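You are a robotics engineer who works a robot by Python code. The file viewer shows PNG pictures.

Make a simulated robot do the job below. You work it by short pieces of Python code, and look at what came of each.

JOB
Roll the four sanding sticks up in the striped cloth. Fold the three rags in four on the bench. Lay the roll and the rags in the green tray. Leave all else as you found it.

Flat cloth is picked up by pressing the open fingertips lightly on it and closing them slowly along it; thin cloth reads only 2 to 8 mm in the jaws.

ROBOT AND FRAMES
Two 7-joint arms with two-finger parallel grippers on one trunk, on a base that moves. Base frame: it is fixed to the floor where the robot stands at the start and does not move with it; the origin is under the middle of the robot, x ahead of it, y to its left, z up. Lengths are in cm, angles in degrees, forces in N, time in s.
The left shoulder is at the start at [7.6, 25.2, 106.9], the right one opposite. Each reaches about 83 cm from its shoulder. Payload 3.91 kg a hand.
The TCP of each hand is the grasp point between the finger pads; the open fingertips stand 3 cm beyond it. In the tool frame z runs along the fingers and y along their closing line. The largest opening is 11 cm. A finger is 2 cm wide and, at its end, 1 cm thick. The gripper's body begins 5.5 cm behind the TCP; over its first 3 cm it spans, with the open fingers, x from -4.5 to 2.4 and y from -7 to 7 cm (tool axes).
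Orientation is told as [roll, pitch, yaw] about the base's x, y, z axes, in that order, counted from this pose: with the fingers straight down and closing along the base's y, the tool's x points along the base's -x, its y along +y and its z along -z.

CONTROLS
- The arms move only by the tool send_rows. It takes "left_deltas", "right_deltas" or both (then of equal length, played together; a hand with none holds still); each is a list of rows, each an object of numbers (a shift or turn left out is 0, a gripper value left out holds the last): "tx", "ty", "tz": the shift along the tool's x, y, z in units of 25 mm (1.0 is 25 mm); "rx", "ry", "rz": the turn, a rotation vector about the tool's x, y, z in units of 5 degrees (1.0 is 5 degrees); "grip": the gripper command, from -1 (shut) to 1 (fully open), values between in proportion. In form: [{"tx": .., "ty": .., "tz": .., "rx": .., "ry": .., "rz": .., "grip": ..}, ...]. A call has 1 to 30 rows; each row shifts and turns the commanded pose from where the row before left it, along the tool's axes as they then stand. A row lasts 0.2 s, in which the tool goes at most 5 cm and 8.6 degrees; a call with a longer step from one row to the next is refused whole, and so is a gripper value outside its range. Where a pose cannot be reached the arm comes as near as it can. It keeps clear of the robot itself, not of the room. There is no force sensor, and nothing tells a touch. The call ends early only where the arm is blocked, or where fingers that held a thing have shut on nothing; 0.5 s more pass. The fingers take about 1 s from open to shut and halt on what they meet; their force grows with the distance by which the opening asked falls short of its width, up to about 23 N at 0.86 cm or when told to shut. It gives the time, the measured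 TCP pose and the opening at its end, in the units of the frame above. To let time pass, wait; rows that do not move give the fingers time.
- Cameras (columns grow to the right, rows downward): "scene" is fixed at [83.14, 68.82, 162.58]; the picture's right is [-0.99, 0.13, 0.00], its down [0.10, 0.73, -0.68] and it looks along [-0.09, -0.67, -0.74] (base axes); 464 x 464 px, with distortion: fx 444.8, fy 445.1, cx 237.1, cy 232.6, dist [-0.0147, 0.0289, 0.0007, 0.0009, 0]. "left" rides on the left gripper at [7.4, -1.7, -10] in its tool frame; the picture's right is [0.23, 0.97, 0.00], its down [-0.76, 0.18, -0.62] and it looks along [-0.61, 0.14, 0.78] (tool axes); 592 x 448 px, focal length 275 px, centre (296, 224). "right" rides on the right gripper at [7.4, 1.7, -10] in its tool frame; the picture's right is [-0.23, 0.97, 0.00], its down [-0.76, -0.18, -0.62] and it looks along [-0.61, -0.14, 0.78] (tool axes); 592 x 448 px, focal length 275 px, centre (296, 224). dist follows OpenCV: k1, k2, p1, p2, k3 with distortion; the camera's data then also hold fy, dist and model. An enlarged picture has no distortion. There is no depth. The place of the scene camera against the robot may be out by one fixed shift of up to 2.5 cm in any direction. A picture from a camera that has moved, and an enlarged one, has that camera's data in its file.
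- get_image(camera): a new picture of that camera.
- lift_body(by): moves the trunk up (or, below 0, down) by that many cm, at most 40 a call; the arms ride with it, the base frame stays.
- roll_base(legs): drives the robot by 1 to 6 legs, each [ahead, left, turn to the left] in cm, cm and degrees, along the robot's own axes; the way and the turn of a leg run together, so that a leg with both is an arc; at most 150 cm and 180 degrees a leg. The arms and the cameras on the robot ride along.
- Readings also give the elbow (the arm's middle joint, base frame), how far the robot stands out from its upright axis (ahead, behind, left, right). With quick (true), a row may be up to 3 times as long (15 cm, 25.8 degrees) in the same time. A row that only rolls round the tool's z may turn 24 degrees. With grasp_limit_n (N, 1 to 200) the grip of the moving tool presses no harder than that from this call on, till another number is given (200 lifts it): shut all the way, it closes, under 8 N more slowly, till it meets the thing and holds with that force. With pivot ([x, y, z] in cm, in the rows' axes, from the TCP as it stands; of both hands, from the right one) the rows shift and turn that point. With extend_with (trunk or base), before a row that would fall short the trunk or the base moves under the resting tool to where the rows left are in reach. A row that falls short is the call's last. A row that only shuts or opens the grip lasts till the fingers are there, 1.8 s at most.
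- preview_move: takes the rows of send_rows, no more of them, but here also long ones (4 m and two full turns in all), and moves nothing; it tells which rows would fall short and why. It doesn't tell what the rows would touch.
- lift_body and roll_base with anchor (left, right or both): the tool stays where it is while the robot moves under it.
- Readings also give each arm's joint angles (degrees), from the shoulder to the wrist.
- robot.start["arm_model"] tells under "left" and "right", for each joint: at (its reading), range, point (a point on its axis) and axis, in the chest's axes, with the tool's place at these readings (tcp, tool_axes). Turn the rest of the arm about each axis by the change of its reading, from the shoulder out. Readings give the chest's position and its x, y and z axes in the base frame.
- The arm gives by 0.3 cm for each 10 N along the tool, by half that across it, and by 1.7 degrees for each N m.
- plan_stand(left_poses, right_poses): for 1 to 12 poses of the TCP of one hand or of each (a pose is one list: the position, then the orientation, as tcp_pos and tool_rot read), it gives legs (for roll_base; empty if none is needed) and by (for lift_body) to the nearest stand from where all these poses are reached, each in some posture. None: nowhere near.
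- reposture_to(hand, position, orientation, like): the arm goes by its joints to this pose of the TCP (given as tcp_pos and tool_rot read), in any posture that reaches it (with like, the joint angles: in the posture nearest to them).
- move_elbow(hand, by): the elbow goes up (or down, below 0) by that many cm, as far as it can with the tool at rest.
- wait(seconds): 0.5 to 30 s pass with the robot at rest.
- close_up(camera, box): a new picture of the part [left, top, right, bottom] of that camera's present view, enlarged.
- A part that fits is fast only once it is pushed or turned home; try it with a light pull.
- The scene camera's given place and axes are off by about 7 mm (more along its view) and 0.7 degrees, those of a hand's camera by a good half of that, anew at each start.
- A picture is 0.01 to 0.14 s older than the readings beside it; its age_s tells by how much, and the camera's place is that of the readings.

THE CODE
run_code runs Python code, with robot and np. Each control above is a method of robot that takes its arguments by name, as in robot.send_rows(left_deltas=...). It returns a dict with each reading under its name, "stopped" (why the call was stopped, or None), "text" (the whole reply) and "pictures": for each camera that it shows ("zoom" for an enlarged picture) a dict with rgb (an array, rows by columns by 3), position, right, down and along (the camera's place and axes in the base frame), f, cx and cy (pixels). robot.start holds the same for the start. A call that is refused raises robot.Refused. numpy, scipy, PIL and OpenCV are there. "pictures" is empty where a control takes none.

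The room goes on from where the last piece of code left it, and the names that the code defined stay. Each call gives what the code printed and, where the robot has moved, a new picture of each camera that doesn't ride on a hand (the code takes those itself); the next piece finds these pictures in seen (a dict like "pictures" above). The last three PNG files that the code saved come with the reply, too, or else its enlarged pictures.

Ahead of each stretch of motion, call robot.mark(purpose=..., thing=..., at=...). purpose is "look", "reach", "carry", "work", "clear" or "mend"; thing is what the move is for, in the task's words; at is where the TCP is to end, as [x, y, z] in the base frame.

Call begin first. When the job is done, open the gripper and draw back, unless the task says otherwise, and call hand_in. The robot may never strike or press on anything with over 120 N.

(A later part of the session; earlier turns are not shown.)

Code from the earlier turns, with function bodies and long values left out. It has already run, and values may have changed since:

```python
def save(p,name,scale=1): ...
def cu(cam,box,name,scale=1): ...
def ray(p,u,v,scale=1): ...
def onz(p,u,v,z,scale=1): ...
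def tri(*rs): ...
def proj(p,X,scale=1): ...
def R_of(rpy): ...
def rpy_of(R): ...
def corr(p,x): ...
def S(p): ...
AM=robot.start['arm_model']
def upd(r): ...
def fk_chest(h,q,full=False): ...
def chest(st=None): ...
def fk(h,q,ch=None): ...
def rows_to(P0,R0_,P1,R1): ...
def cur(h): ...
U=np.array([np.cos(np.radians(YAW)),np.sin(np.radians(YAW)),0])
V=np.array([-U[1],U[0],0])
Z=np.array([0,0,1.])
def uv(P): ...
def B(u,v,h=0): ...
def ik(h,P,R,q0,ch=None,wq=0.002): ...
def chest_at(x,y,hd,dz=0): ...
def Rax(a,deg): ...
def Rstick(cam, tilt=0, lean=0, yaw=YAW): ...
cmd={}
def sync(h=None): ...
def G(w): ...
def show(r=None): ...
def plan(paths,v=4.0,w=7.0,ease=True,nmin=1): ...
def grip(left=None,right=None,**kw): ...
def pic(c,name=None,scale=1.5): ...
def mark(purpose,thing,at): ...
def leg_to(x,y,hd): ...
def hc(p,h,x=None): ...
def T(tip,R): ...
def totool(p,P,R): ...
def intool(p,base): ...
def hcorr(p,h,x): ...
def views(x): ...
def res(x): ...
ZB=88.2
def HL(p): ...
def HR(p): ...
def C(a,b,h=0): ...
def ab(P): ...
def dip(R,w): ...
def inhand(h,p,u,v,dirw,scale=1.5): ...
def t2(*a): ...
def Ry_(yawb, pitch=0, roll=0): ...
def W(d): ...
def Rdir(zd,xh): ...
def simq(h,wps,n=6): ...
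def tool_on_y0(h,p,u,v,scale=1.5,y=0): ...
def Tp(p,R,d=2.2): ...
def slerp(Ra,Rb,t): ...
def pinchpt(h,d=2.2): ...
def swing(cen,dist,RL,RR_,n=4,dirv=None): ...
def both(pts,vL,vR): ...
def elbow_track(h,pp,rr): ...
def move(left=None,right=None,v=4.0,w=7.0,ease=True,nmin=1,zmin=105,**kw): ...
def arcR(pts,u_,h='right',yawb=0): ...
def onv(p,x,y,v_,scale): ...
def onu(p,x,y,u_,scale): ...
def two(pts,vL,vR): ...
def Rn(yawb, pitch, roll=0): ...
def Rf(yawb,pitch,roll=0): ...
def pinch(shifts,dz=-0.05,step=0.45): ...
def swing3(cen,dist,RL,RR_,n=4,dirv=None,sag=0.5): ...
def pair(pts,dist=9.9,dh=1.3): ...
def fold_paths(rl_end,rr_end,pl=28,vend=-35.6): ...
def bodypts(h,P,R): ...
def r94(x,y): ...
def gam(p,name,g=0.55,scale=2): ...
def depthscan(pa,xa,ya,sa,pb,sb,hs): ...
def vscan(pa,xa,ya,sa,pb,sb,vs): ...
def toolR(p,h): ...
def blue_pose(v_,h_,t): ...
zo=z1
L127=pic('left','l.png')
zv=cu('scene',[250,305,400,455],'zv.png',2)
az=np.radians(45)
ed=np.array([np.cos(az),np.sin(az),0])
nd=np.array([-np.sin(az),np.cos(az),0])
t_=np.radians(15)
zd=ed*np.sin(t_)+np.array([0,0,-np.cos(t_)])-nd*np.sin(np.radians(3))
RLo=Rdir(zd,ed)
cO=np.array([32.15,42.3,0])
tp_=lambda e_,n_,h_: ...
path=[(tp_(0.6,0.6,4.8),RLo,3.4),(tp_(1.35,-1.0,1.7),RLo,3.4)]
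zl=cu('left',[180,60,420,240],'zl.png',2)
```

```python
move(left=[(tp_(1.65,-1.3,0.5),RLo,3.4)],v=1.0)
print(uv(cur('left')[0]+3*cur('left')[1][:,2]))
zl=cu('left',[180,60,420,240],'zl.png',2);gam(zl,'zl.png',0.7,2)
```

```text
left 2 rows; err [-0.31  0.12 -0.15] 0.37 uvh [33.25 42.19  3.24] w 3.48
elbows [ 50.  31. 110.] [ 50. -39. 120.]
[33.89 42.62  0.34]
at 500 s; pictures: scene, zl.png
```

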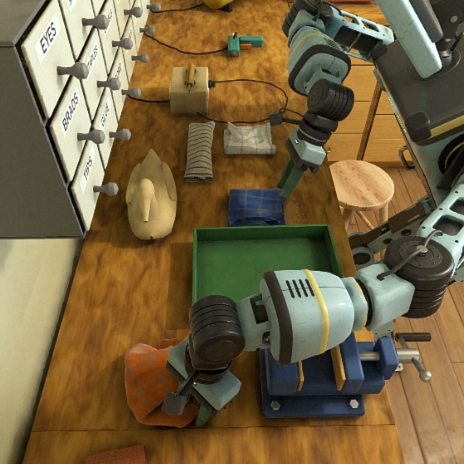

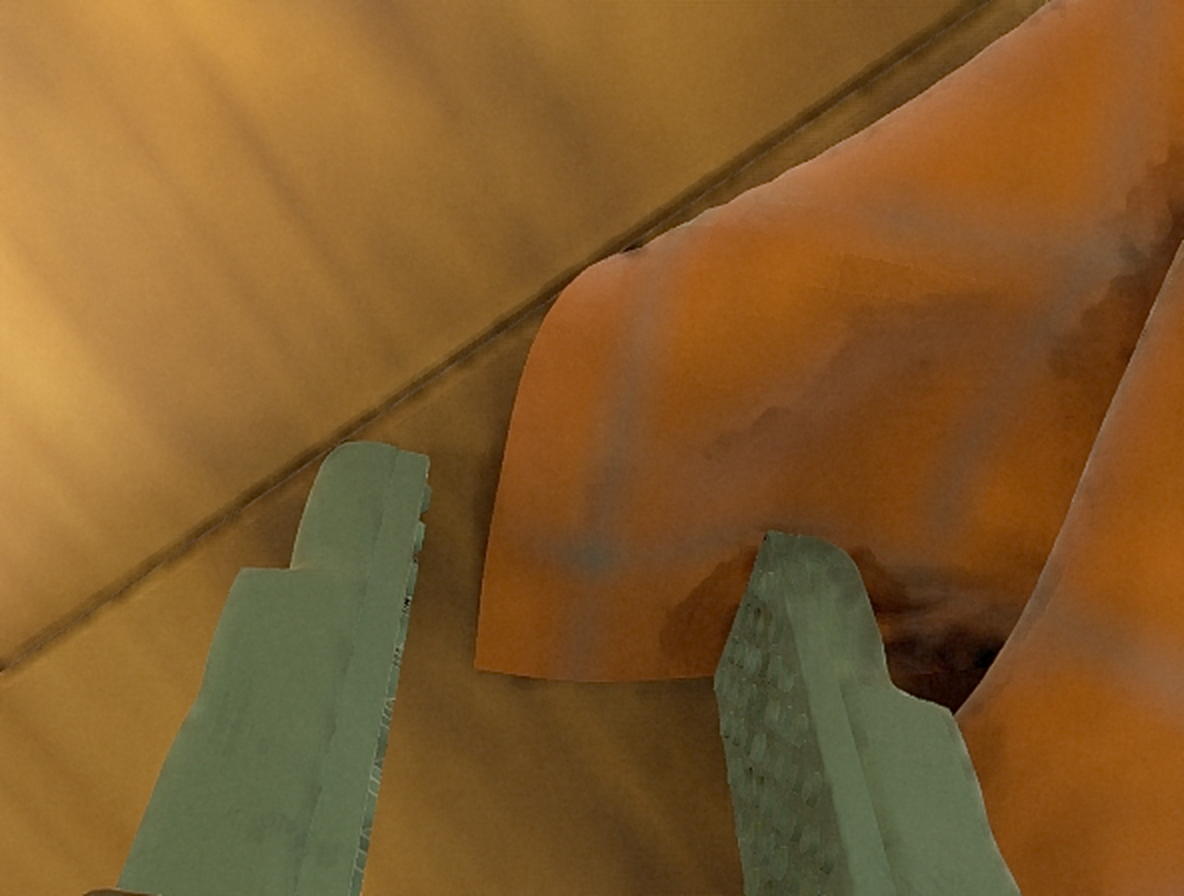

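```python
pinch({'left':W(-1.6*nd+0.35*ed)},dz=-0.1)
L129=pic('left','l.png');
zl=cu('left',[180,60,420,240],'zl.png',2);gam(zl,'zl.png',0.7,2)
```

```text
left err [-0.36  0.17 -0.04] w 0.3 None
at 501 s; pictures: scene, l.png, zl.png
```

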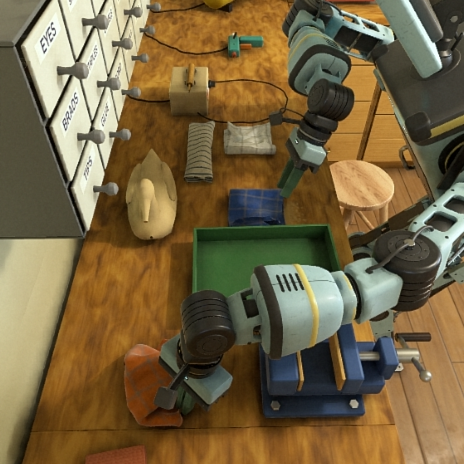

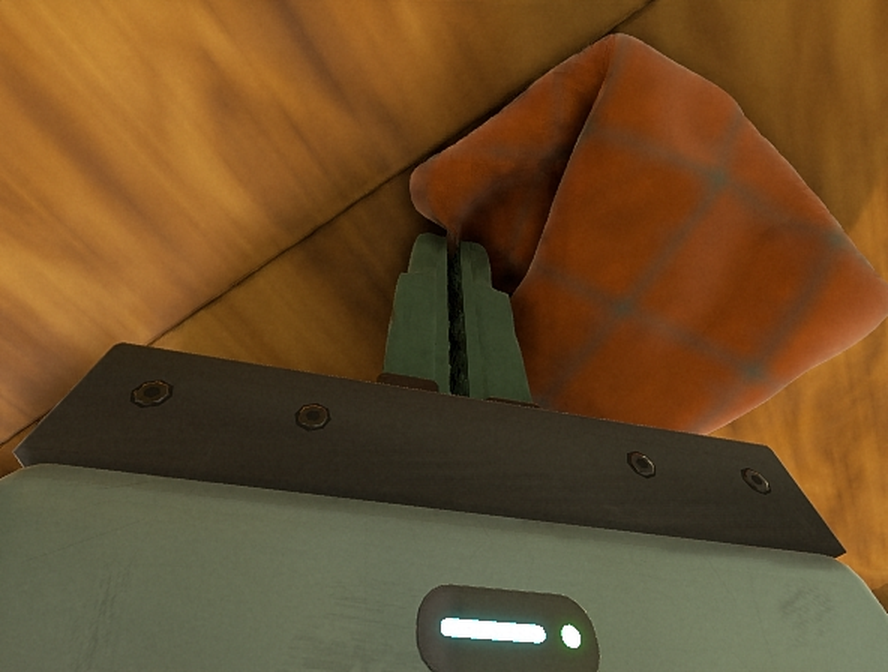

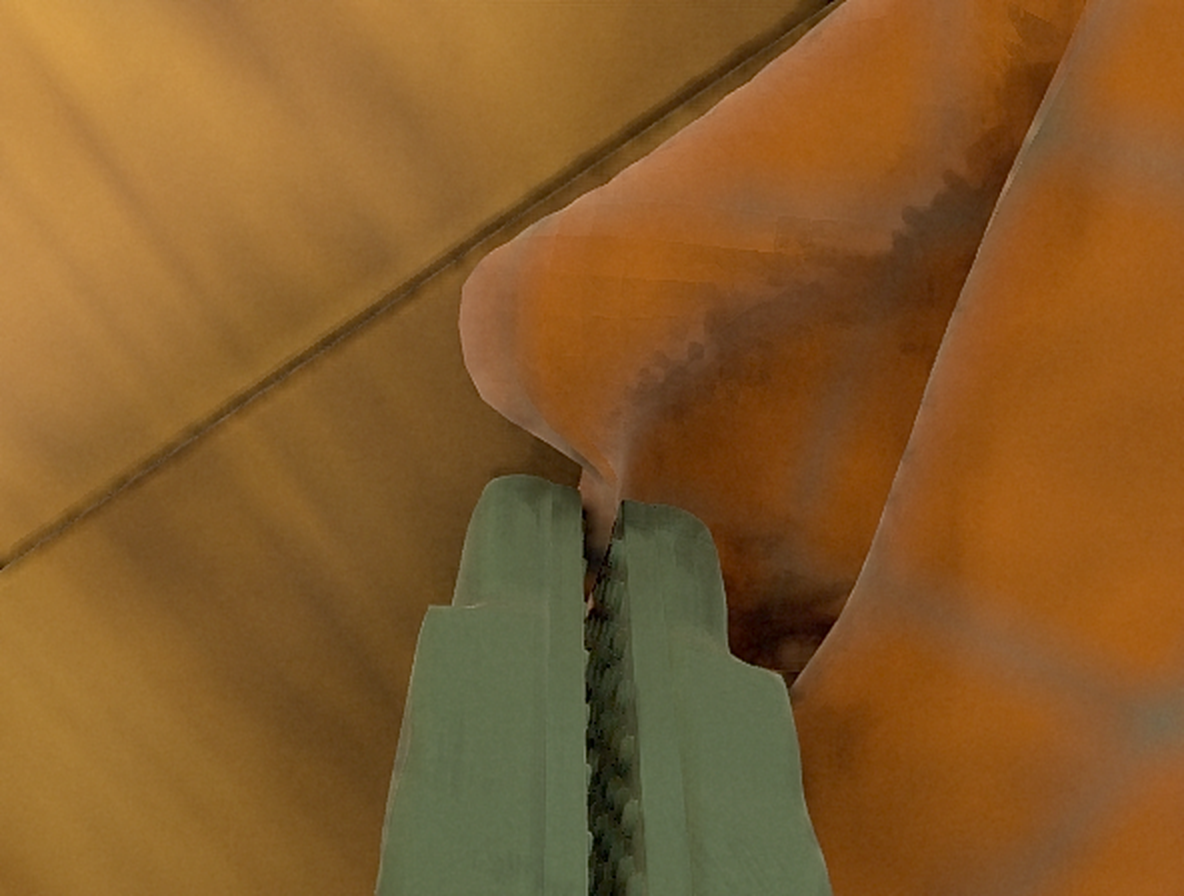

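```python
def desc(R): 
    f=lambda a: np.array([a@U,a@V,a@Z]).round(2)
    return 'z',f(R[:,2]),'x',f(R[:,0])
for n_ in ['RH','RV','RV2','RV3','RLh','RRh','RL7','RR6','RLg','RLg2','RRg','RLh2','RRh2','RRh5','RLs','RRs','RLs2','RRs2','RLt','RRt','RRl','RLe','RRe','RLe2','RVw','RVw2','RHb','RHb2','RNb','RFb']:
    print(n_,desc(globals()[n_]))
for n_ in ['L90','R90','L91','R91','L93','R93','L94','R94','L97','R97','L98','R98','L100','R100','L101','R101','L102','R102','L117','R117','L118','R118','L119','L120','L121','R121','L122','R122','L123','R123']:
    p=globals()[n_];h='left' if n_[0]=='L' else 'right'
    Rt=toolR(p,h);cy=-1.7 if h=='left' else 1.7
    tipp=np.array(p['position'])-Rt@np.array([7.4,cy,-13])
    print(n_,uv(tipp).round(1),desc(Rt))
print(AM['left']['range'],AM['right']['range'])
```

```text
RH ('z', array([ 0.76, -0.46, -0.46]), 'x', array([ 0.38, -0.25,  0.89]))
RV ('z', array([ 0.2 ,  0.93, -0.3 ]), 'x', array([0.  , 0.31, 0.95]))
RV2 ('z', array([ 0.17,  0.95, -0.25]), 'x', array([-0.01,  0.26,  0.97]))
RV3 ('z', array([-0.06,  0.97, -0.25]), 'x', array([0.  , 0.25, 0.97]))
RLh ('z', array([ 0.22, -0.37, -0.9 ]), 'x', array([ 0.97, -0.  ,  0.24]))
RRh ('z', array([ 0.2 ,  0.62, -0.76]), 'x', array([-0.38,  0.76,  0.52]))
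RL7 ('z', array([ 0.1, -0.6, -0.8]), 'x', array([-1.  , -0.06, -0.08]))
RR6 ('z', array([ 0.46,  0.41, -0.79]), 'x', array([-0.2 ,  0.91,  0.35]))
RLg ('z', array([ 0.88, -0.3 , -0.36]), 'x', array([ 0.3 , -0.23,  0.93]))
RLg2 ('z', array([ 0.49, -0.76, -0.43]), 'x', array([ 0.11, -0.43,  0.89]))
RRg ('z', array([ 0.25,  0.96, -0.16]), 'x', array([0.04, 0.15, 0.99]))
RLh2 ('z', array([ 0.27, -0.24, -0.93]), 'x', array([ 0.07,  0.97, -0.23]))
RRh2 ('z', array([ 0.61, -0.28, -0.74]), 'x', array([-0.67,  0.31, -0.67]))
RRh5 ('z', array([ 0.38, -0.22, -0.9 ]), 'x', array([ 0.05, -0.97,  0.26]))
RLs ('z', array([ 0.1 , -0.24, -0.96]), 'x', array([-0.03, -0.97,  0.24]))
RRs ('z', array([ 0.05,  0.79, -0.61]), 'x', array([ 0.07, -0.62, -0.79]))
RLs2 ('z', array([ 0.1 , -0.17, -0.98]), 'x', array([-0.02, -0.98,  0.17]))
RRs2 ('z', array([ 0.04,  0.74, -0.67]), 'x', array([ 0.04, -0.67, -0.74]))
RLt ('z', array([ 0.16, -0.37, -0.91]), 'x', array([-0.07, -0.93,  0.37]))
RRt ('z', array([ 0.  ,  1.  , -0.09]), 'x', array([-0.  ,  0.09,  1.  ]))
RRl ('z', array([ 0.38,  0.82, -0.43]), 'x', array([0.18, 0.39, 0.9 ]))
RLe ('z', array([-0.05, -0.07, -1.  ]), 'x', array([ 0.  , -1.  ,  0.07]))
RRe ('z', array([ 0.07,  0.59, -0.81]), 'x', array([ 1.  , -0.  ,  0.09]))
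RLe2 ('z', array([ 0.1 , -0.05, -0.99]), 'x', array([-0.01, -1.  ,  0.05]))
RVw ('z', array([ 0.25,  0.89, -0.38]), 'x', array([0.1 , 0.36, 0.93]))
RVw2 ('z', array([ 0.08,  0.96, -0.25]), 'x', array([0.02, 0.25, 0.97]))
RHb ('z', array([ 0.42, -0.42, -0.8 ]), 'x', array([ 0.24, -0.8 ,  0.55]))
RHb2 ('z', array([ 0.26, -0.25, -0.93]), 'x', array([-0.92, -0.36, -0.16]))
RNb ('z', array([ 0.45,  0.09, -0.89]), 'x', array([ 0.89, -0.  ,  0.45]))
RFb ('z', array([-0.19,  0.09, -0.98]), 'x', array([ 0.98, -0.  , -0.19]))
L90 [ 17.8 -16.3  24.6] ('z', array([ 0.29, -0.79, -0.55]), 'x', array([ 0.19, -0.51,  0.84]))
R90 [ 22.1 -29.2  32.1] ('z', array([ 0.11,  0.26, -0.96]), 'x', array([-0.39,  0.9 ,  0.2 ]))
L91 [ 18.9 -20.4  29.6] ('z', array([ 0.49, -0.76, -0.43]), 'x', array([ 0.11, -0.44,  0.89]))
R91 [ 24.1 -31.2  35.1] ('z', array([ 0.26,  0.11, -0.96]), 'x', array([0.36, 0.91, 0.2 ]))
L93 [ 23.8 -26.6  25.9] ('z', array([ 0.49, -0.76, -0.43]), 'x', array([ 0.11, -0.43,  0.9 ]))
R93 [ 24.1 -31.2  35. ] ('z', array([ 0.26,  0.11, -0.96]), 'x', array([0.36, 0.91, 0.2 ]))
L94 [13.9 -3.9 27.9] ('z', array([ 0.12, -0.47, -0.87]), 'x', array([-0.06, -0.88,  0.47]))
R94 [ 14.  -14.   29.2] ('z', array([-0.01,  0.95, -0.31]), 'x', array([0.  , 0.31, 0.95]))
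L97 [ 23.9 -13.7  38.1] ('z', array([ 0.22, -0.38, -0.9 ]), 'x', array([0.97, 0.  , 0.24]))
R97 [ 18.  -27.2  18. ] ('z', array([ 0.38,  0.82, -0.44]), 'x', array([0.19, 0.39, 0.9 ]))
L98 [ 22.9 -10.9  38.6] ('z', array([ 0.27, -0.25, -0.93]), 'x', array([ 0.06,  0.97, -0.24]))
R98 [ 18.8 -22.   20.2] ('z', array([ 0.55,  0.78, -0.29]), 'x', array([0.17, 0.24, 0.96]))
L100 [ 22.9 -10.9  38.6] ('z', array([ 0.27, -0.25, -0.93]), 'x', array([ 0.06,  0.97, -0.24]))
R100 [ 22.5 -17.1  18.5] ('z', array([ 0.55,  0.78, -0.29]), 'x', array([0.17, 0.24, 0.96]))
L101 [ 26.3 -15.5  17.1] ('z', array([ 0.05, -0.82, -0.57]), 'x', array([ 0.07,  0.57, -0.82]))
R101 [ 26.6 -36.5  17. ] ('z', array([ 0.13,  0.17, -0.98]), 'x', array([-0.03,  0.99,  0.17]))
L102 [ 16.6 -15.5   1.8] ('z', array([ 0.11, -0.62, -0.78]), 'x', array([0.99, 0.  , 0.14]))
R102 [ 17.7 -36.3   1.2] ('z', array([ 0.57,  0.05, -0.82]), 'x', array([-0.03,  1.  ,  0.04]))
L117 [ 15.9 -10.9  22. ] ('z', array([ 0.55, -0.72, -0.42]), 'x', array([ 0.26, -0.33,  0.91]))
R117 [ 27.4 -21.5  38. ] ('z', array([ 0.38, -0.21, -0.9 ]), 'x', array([ 0.05, -0.97,  0.25]))
L118 [18.1 -7.8 24.6] ('z', array([ 0.35, -0.84, -0.41]), 'x', array([ 0.16, -0.38,  0.91]))
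R118 [ 23.9 -23.2  40.9] ('z', array([ 0.09,  0.43, -0.9 ]), 'x', array([0.9 , 0.34, 0.25]))
L119 [ 21.6 -18.5  19.9] ('z', array([ 0.88, -0.3 , -0.36]), 'x', array([ 0.31, -0.22,  0.93]))
L120 [ 22.3 -19.6  18.7] ('z', array([ 0.88, -0.3 , -0.36]), 'x', array([ 0.31, -0.22,  0.93]))
L121 [14.9  0.1 28.4] ('z', array([ 0.1 , -0.25, -0.96]), 'x', array([-0.02, -0.97,  0.25]))
R121 [ 15.  -22.   29.6] ('z', array([ 0.05,  0.79, -0.61]), 'x', array([ 0.07, -0.61, -0.79]))
L122 [31.2 -0.2 11.4] ('z', array([ 0.1 , -0.18, -0.98]), 'x', array([-0.01, -0.98,  0.18]))
R122 [ 31.3 -22.2  12.8] ('z', array([ 0.03,  0.75, -0.66]), 'x', array([ 0.04, -0.67, -0.75]))
L123 [16.4  0.7  1.5] ('z', array([-0.06, -0.08, -1.  ]), 'x', array([ 0.01, -1.  ,  0.08]))
R123 [ 13.7 -20.9   2. ] ('z', array([ 0.06,  0.59, -0.81]), 'x', array([1.  , 0.  , 0.08]))
[[-66.0, 170.0], [-23.0, 147.0], [-147.0, 147.0], [2.0, 144.0], [-164.0, 164.0], [-115.0, 115.0], [-172.0, 172.0]] [[-66.0, 170.0], [-23.0, 147.0], [-147.0, 147.0], [2.0, 144.0], [-164.0, 164.0], [-115.0, 115.0], [-172.0, 172.0]]
at 501 s; pictures: none, as the robot has not moved
```

```python
RH3=Rdir([0.3,-0.05,-0.95],[0.35,0.94,0])
R1_=Rdir([0.3,0.2,-0.93],[0.68,0.73,0]);R2_=Rdir([0.36,0.2,-0.91],[0.55,0.83,0])
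RRw=Rdir([0.55,0.78,-0.29],[0.17,0.24,0.96])
Rr0=cmd['right'][1]
lp=[(T(B(34,39.5,10),RLo),RLo),(T(B(30,30,27),R1_),R1_),(T(B(24.5,12,41.5),R2_),R2_),(T(B(22.5,-7,42),RH3),RH3)]
rp_=[]
for t,pt_ in zip((0.15,0.5,0.85,1),((15,-4,11.5),(15,-13,16),(16,-22,19),(16.5,-25,20))):
    Rr_=slerp(Rr0,RRw,t);rp_.append((T(B(*pt_),Rr_),Rr_,3+1.5*t))
print(move(left=lp,right=rp_,dry=True))
simq('left',lp);simq('right',rp_)
```

```text
left elbow min z 111.8 end [ 48.  11. 131.] q [168.  13. -86.  52. -70. 113. 116.]
right elbow min z 114.2 end [ 33. -70. 114.] q [ 146.   62. -100.  139. -126.   27.   56.]
PREVIEW 21 rows: left hand would fall short: row 15 (row 15: joint 1, 6 at its end (1 is at the shoulder); short by 2.3 cm and 1.0 degrees; another posture of the arm reaches the last pose; with extend_with the robot looks for a place from which the rows are in reach)
False
left [ 141.   50. -103.   46.  -89.   86.   40.] 0.0 elb [-1. 30. 26.] wr [29. 36. 31.]
left [ 159.   49. -101.   63.  -92.  102.   58.] 0.0 elb [-4. 30. 33.] wr [23. 26. 48.]
left [169.  32. -91.  64. -86. 114.  87.] 1.06 elb [-3. 22. 41.] wr [16.  8. 61.]
left [169.  13. -87.  52. -69. 113. 116.] 0.0 elb [-1. 11. 43.] wr [16. -6. 63.]
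right [147.   2. -94. 104. -99.  69.  99.] 0.0 elb [  8. -42.  33.] wr [  5. -11.  30.]
right [ 149.   25.  -94.  128. -115.   61.   92.] 0.0 elb [  5. -55.  33.] wr [  2. -24.  30.]
right [ 147.   52.  -97.  140. -127.   40.   70.] 0.0 elb [ -2. -68.  28.] wr [  3. -38.  28.]
right [ 146.   62. -100.  139. -126.   27.   56.] 0.0 elb [ -5. -71.  26.] wr [  4. -42.  26.]
at 501 s; pictures: scene
```

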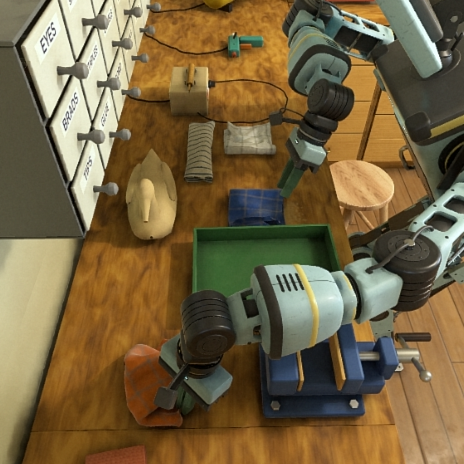

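```python
RH3=Rdir([0.42,-0.08,-0.9],[0.4,0.92,0])
R1_=Rdir([0.36,0.27,-0.89],[0.68,0.73,0]);R2_=Rdir([0.5,0.22,-0.84],[0.55,0.83,0])
lp=[(T(B(34,39.5,10),RLo),RLo),(T(B(31,30,26.5),R1_),R1_),(T(B(26.5,12,40),R2_),R2_),(T(B(24.5,-7,41.5),RH3),RH3)]
rp_=[]
for t,pt_ in zip((0.15,0.5,0.85,1),((15.3,-4,11.5),(16,-13,16),(17.5,-21,19),(18,-24,20))):
    Rr_=slerp(Rr0,RRw,t);rp_.append((T(B(*pt_),Rr_),Rr_,3+1.5*t))
ok=move(left=lp,right=rp_,dry=True)
if ok:
    mark('carry','orange rag',lp[-1][0])
    move(left=lp,right=rp_,v=3.3)
    L130=pic('left','l.png');R130=pic('right','r.png');show()
```

```text
left elbow min z 111.8 end [ 48.  14. 131.] q [167.  17. -85.  60. -74. 105. 116.]
right elbow min z 114.5 end [ 35. -70. 114.] q [ 145.   59.  -99.  136. -127.   27.   57.]
PREVIEW 20 rows: every row is in reach
left 24 rows; err [0.04 0.27 0.04] 0.53 uvh [23.24 -6.48 44.25] w 0.3
right 24 rows; err [ 0.    0.08 -0.17] 0.31 uvh [ 16.34 -26.27  20.7 ] w 4.33
elbows [ 48.  14. 131.] [ 35. -70. 114.]
left uvh [23.24 -6.48 44.25] xyz [69.34, -9.11, 132.45] rot [25.1, 4.4, -117.8] w 0.3 q [167, 17, -85, 61, -74, 105, 116] elb [ 48.  14. 131.]
right uvh [ 16.34 -26.27  20.7 ] xyz [60.21, -27.97, 108.9] rot [-0.7, 73.3, -132.3] w 4.33 q [144, 59, -99, 136, -128, 27, 57] elb [ 35. -70. 114.]
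t 506.5 base [14.81, -14.98, -6.1] chest [20.58, -15.65, 108.19] stopped None
at 507 s; pictures: scene, l.png, r.png
```

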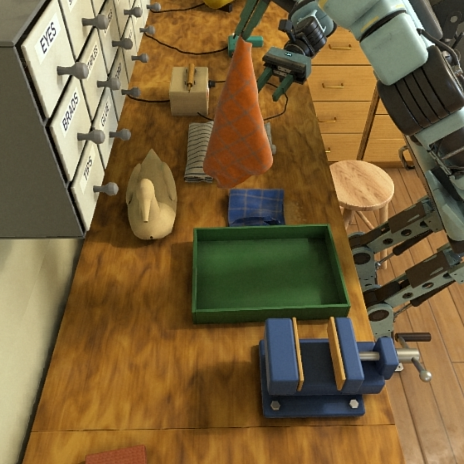

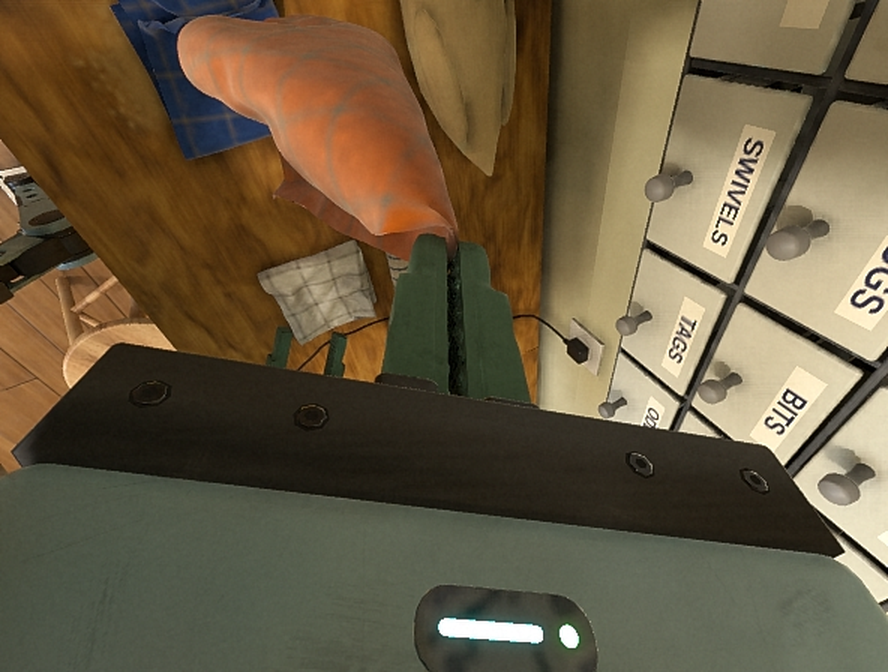

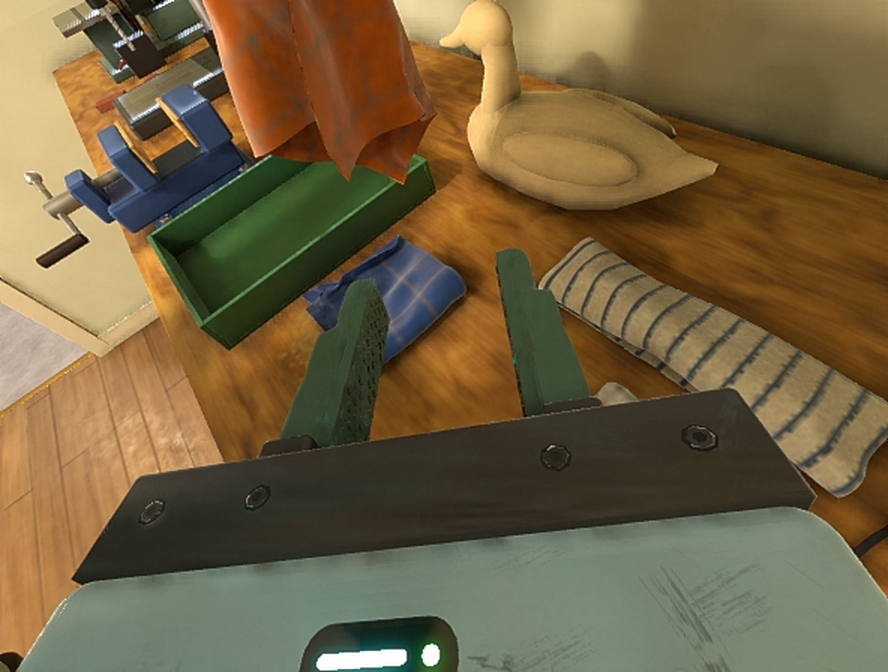

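```python
zs_=cu('scene',[160,30,320,190],'zs.png',2)
zr=cu('right',[120,0,320,150],'zr.png',2);gam(zr,'zr.png',0.7,2)
zl=cu('left',[100,0,340,180],'zl.png',2);gam(zl,'zl.png',0.8,2)
```

```text
at 511 s; pictures: zs.png, zr.png, zl.png
```

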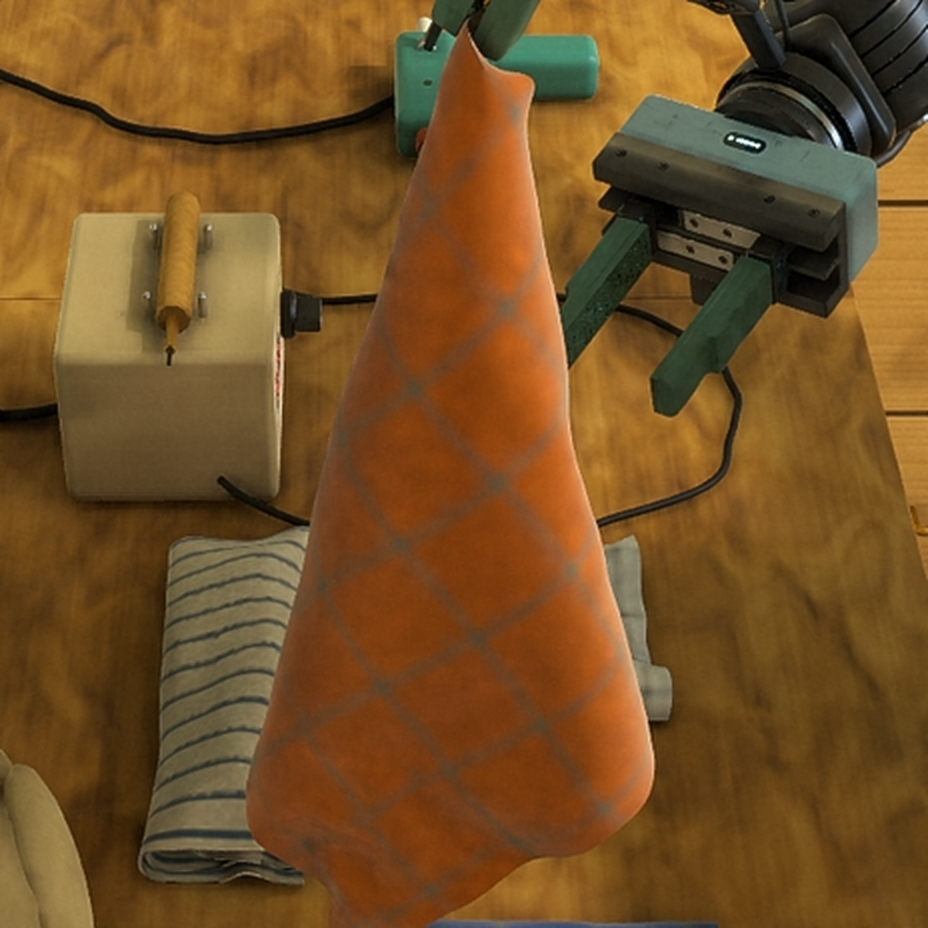

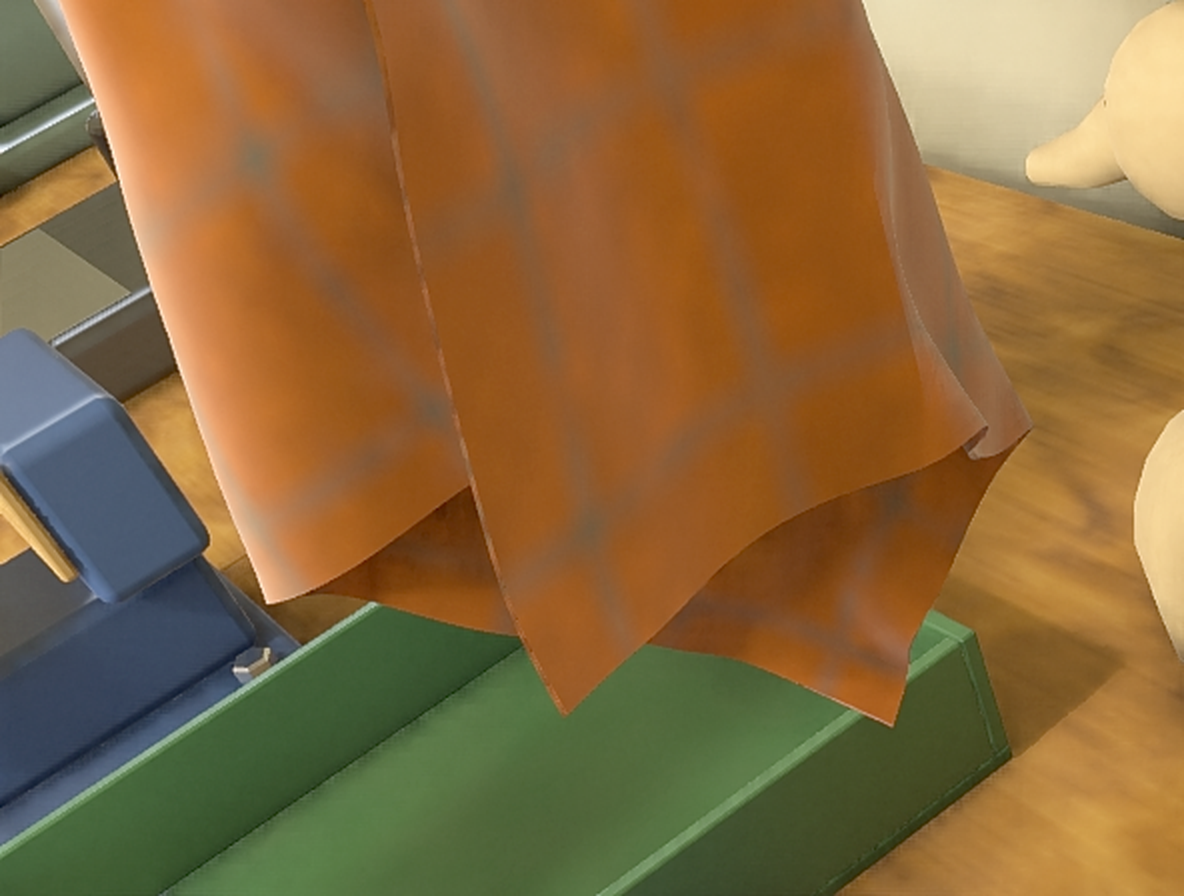

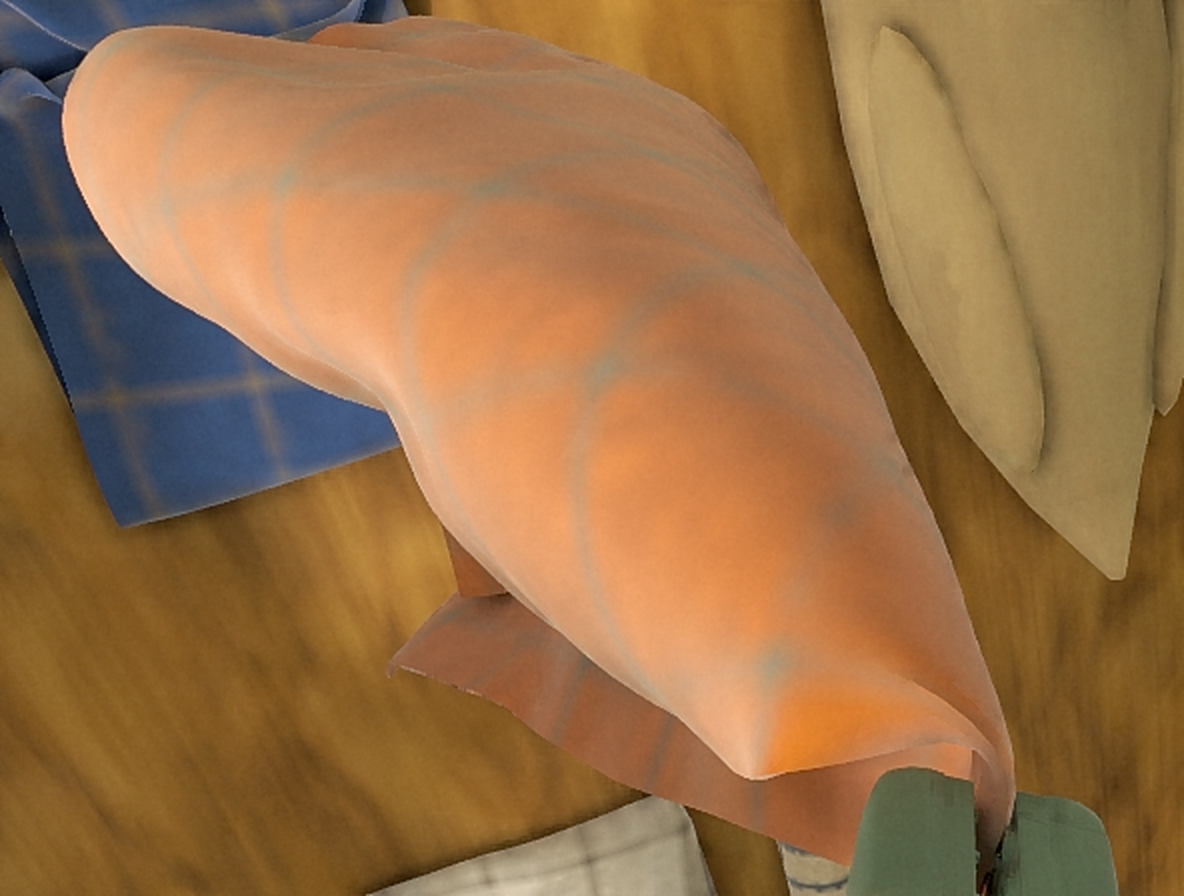

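```python
zr=cu('right',[120,0,320,150],'zr.png',2);gam(zr,'zr.png',0.7,2)
zl=cu('left',[100,0,340,180],'zl.png',2);gam(zl,'zl.png',0.8,2)
print('corner',t2(ray(HR(zr),565,715,2),ray(HL(zl),388,676,2)))
# edge f points: ray from left cam, find closest approach to the edge line seen by the right cam
def onplane(p,x,y,q,a,b,sc=2):
    o,d=ray(p,x,y,sc);o2,d1=ray(q,*a,sc);_,d2=ray(q,*b,sc);n=np.cross(d1,d2);t=((o2-o)@n)/(d@n);return uv(o+t*d)
for xy in [(400,667),(470,690),(560,745),(650,785)]:
    print(xy,onplane(HL(zl),*xy,HR(zr),(500,585),(400,180)).round(1))
for xy in [(420,635),(455,597)]:
    print('low',xy,onplane(HL(zl),*xy,HR(zr),(565,715),(720,567)).round(1))
print(uv(pinchpt('left',3)))
```

```text
corner (array([ 19.05, -11.57,  18.72]), [0.01, 0.01])
(400, 667) [ 19.4 -10.7  20.8]
(470, 690) [ 20.6 -10.2  24.3]
(560, 745) [ 21.7 -10.2  28. ]
(650, 785) [ 22.6 -10.   31.2]
low (420, 635) [ 20.1 -10.9  18.5]
low (455, 597) [ 21.2 -10.4  18.4]
[24.5 -7.  41.5]
at 511 s; pictures: zr.png, zl.png
```

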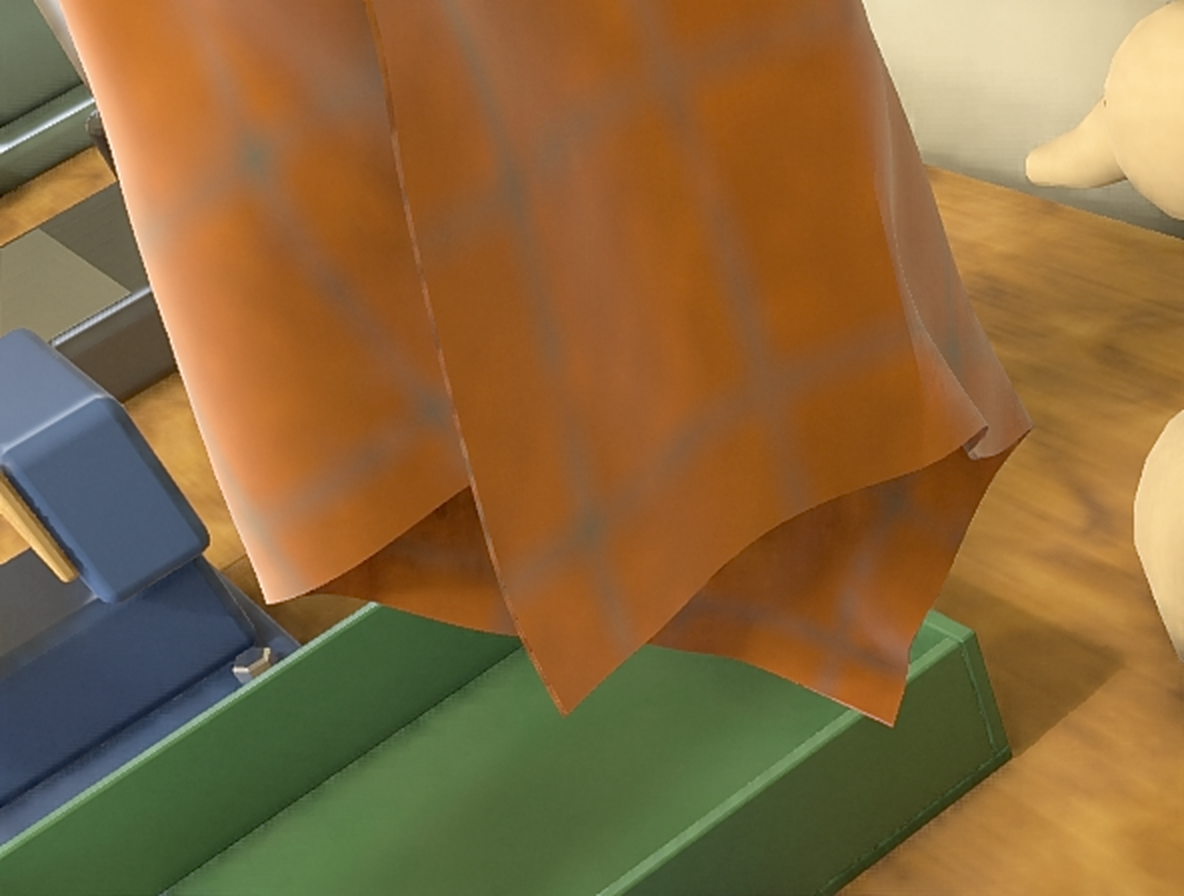

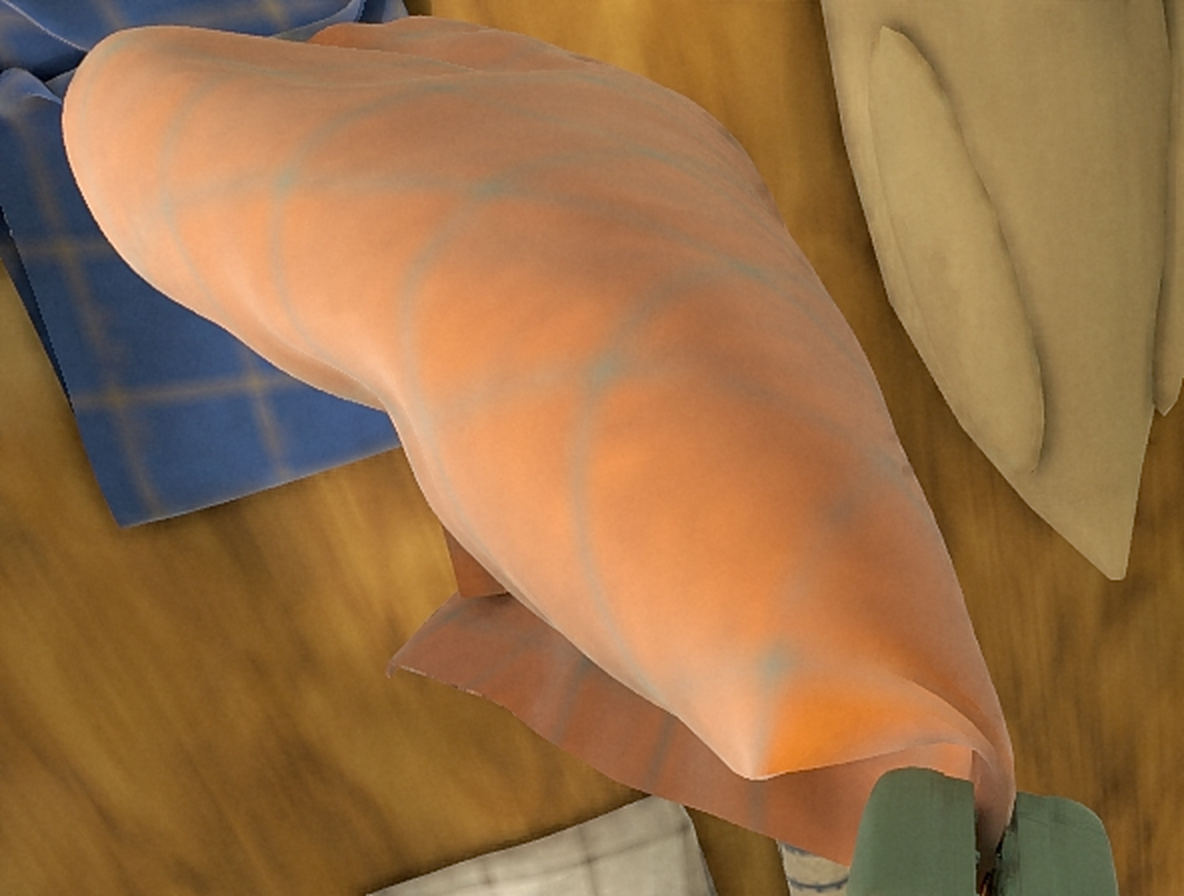

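```python
for xy in [(445,530),(459,594),(505,592),(385,410),(300,378)]:
    print(xy,onplane(HL(zl),*xy,HR(zr),(370,555),(470,487)).round(1),onplane(HL(zl),*xy,HR(zr),(400,535),(470,487)).round(1))
for hh in (17,18,19,20,21,22): 
    X=onz(HL(zl),459,594,ZB+hh,2);print(hh,uv(X).round(1),proj(HR(zr),X,2).round())
print('cross',[uv(onz(HR(zr),588,530,ZB+hh,2)).round(1).tolist() for hh in (20,21,22)])
for hh in (20,21,22): print(proj(HL(zl),onz(HR(zr),588,530,ZB+hh,2),2).round())
for hh in (17,18,19,20): print('low edge',uv(onz(HR(zr),720,567,ZB+hh,2)).round(1),uv(onz(HR(zr),850,490,ZB+hh,2)).round(1),uv(onz(HR(zr),985,427,ZB+hh,2)).round(1))
```

```text
(445, 530) [21.5 -8.3 20.6] [21.5 -8.3 20.6]
(459, 594) [21.2 -9.5 21.1] [21.2 -9.4 21.1]
(505, 592) [22.2 -9.7 21.2] [22.2 -9.7 21.2]
(385, 410) [21.3 -6.  19.6] [21.3 -6.  19.6]
(300, 378) [20.  -5.1 19.2] [20.  -5.1 19.2]
17 [ 21.4 -10.9  17. ] [719. 711.]
18 [ 21.4 -10.5  18. ] [680. 648.]
19 [ 21.3 -10.2  19. ] [640. 583.]
20 [21.3 -9.8 20. ] [597. 514.]
21 [21.2 -9.5 21. ] [552. 441.]
22 [21.2 -9.1 22. ] [504. 364.]
cross [[21.0, -10.1, 20.0], [20.3, -12.2, 21.0], [19.7, -14.3, 22.0]]
[450. 610.]
[468. 720.]
[484. 826.]
low edge [23.6 -7.3 17. ] [26.3 -7.5 17. ] [28.9 -8.2 17. ]
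low edge [23.  -9.2 18. ] [25.5 -9.4 18. ] [ 27.8 -10.   18. ]
low edge [ 22.3 -11.   19. ] [ 24.6 -11.2  19. ] [ 26.8 -11.8  19. ]
low edge [ 21.6 -12.9  20. ] [ 23.7 -13.1  20. ] [ 25.7 -13.6  20. ]
at 511 s; pictures: none, as the robot has not moved
```

```python
az=np.radians(33);el=np.radians(17)
zg=np.array([np.cos(az)*np.cos(el),np.sin(az)*np.cos(el),-np.sin(el)])
RRg2=Rdir(zg,[0.12,0.15,1])
tg=np.array([20.95,-10.45,19.45])
Rm_=slerp(cmd['right'][1],RRg2,0.6)
path=[(T(B(15.7,-17.5,21),Rm_),Rm_,3.8),(T(B(*(tg-3.6*zg)),RRg2),RRg2,3.5)]
print(desc(RRg2))
print(move(right=path+[(T(B(*tg),RRg2),RRg2)],dry=True))
mark('reach','orange rag',T(B(*tg),RRg2))
move(right=path,v=3)
zr=cu('right',[170,60,410,240],'zr.png',2);gam(zr,'zr.png',0.7,2)
zl=cu('left',[100,60,340,240],'zl.png',2);gam(zl,'zl.png',0.8,2)
```

```text
('z', array([ 0.8 ,  0.52, -0.29]), 'x', array([0.21, 0.21, 0.95]))
right elbow min z 115.4 end [ 49. -53. 118.] q [ 141.   20.  -94.  126. -148.   70.   89.]
PREVIEW 7 rows: every row is in reach
True
right 7 rows; err [-0.06  0.05 -0.17] 0.35 uvh [ 15.6  -13.85  21.21] w 3.63
elbows [ 48.  14. 131.] [ 48. -54. 118.]
at 513 s; pictures: scene, zr.png, zl.png
```

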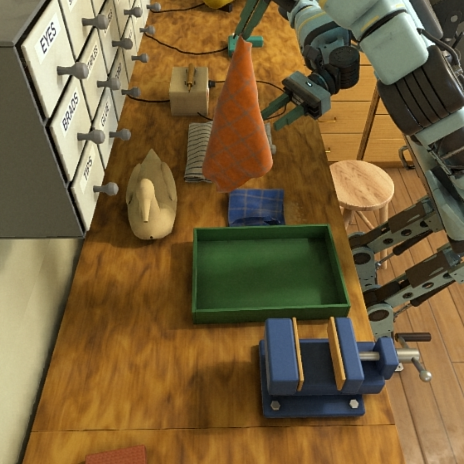

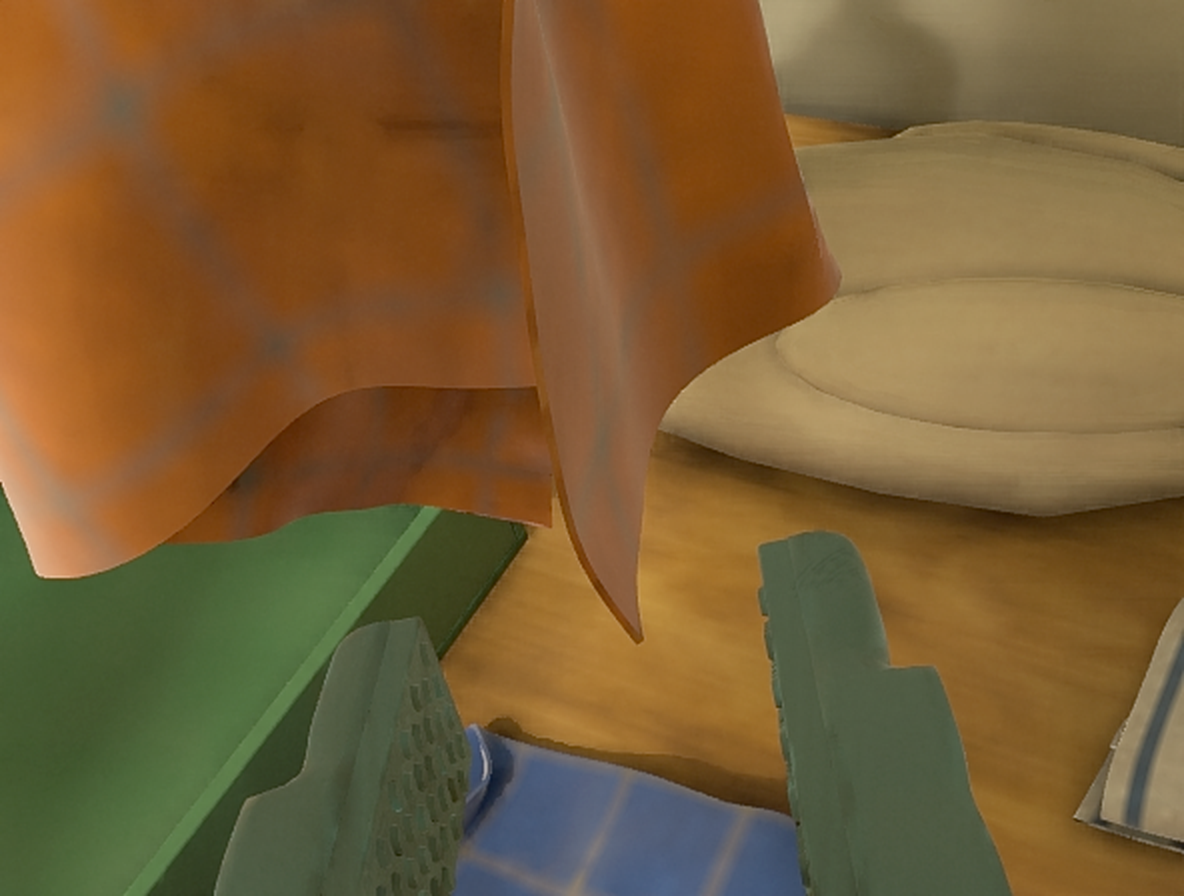

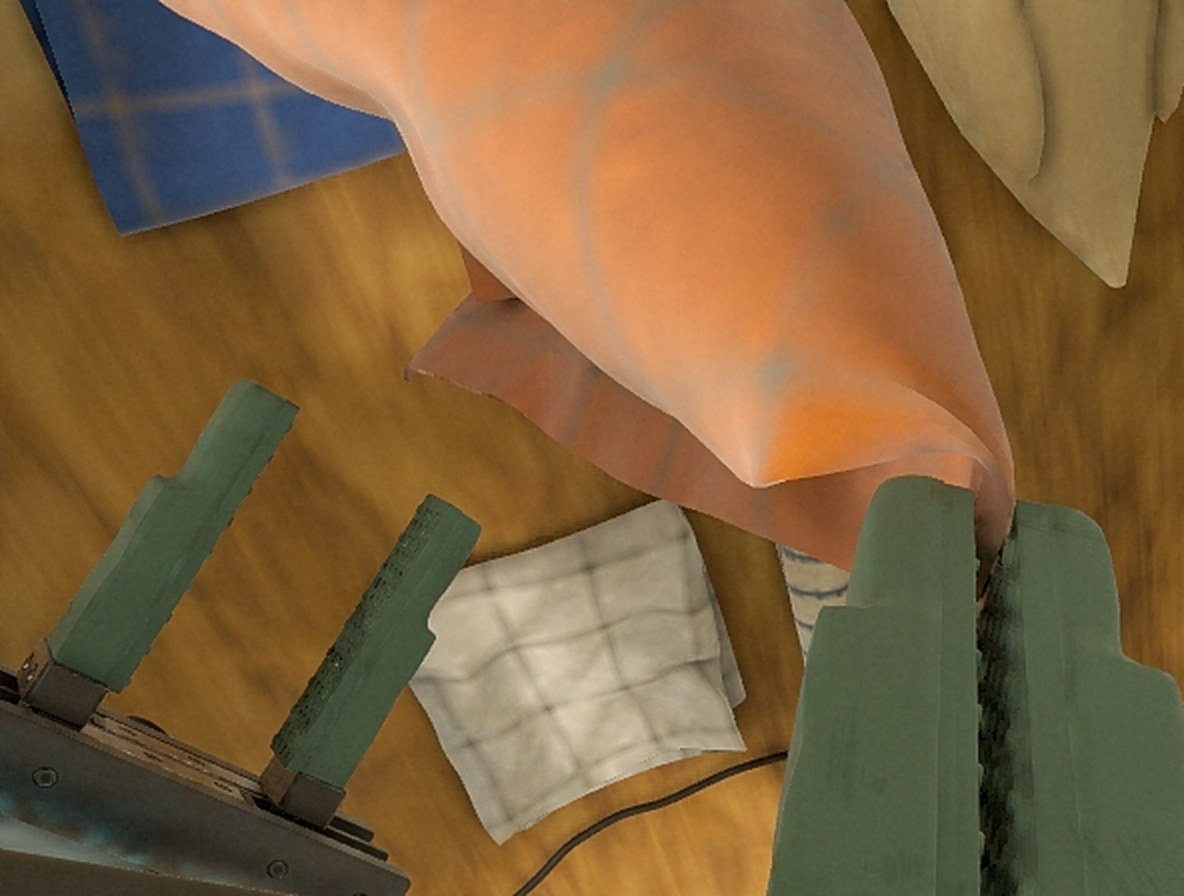

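```python
c_,e_=t2(ray(HR(zr),641,640,2),ray(HL(zl),406,378,2));print(c_,e_)
print('inner',onplane(HL(zl),475,299,HR(zr),(380,387),(535,386)))
print('tip L',t2(ray(HR(zr),418,618,2),ray(HL(zl),298,405,2)),'tip R',t2(ray(HR(zr),760,546,2),ray(HL(zl),430,493,2)))
Pc,Rc_=cur('right');print(uv(Pc+Rc_@np.array([1,-1.8,3])),uv(Pc+Rc_@np.array([1,1.8,3])))
print('low',onplane(HL(zl),470,297,HR(zr),(641,640),(648,470)))
```

```text
[ 19.52 -11.64  18.71] [0.06, 0.06]
inner [21.58 -9.67 20.67]
tip L (array([ 17.22, -10.55,  21.09]), [0.05, 0.05]) tip R (array([ 19.15, -13.56,  21.25]), [0.31, 0.31])
[ 17.2  -10.58  21.19] [ 19.22 -13.56  21.38]
low [ 21.61 -10.46  18.14]
at 513 s; pictures: none, as the robot has not moved
```

```python
tg=np.array([21.3,-10.6,19.5])
move(right=[(T(B(*tg),RRg2),RRg2,3.2)],v=1.6)
grip(right=0)
zr=cu('right',[170,60,410,240],'zr.png',2);gam(zr,'zr.png',0.7,2)
zl=cu('left',[100,60,340,240],'zl.png',2);gam(zl,'zl.png',0.8,2)
```

```text
right 5 rows; err [-0.05  0.03 -0.16] 0.35 uvh [ 18.84 -12.14  20.22] w 3.33
elbows [ 48.  14. 131.] [ 49. -53. 117.]
grip 0.3 0.18 None
at 515 s; pictures: scene, zr.png, zl.png
```

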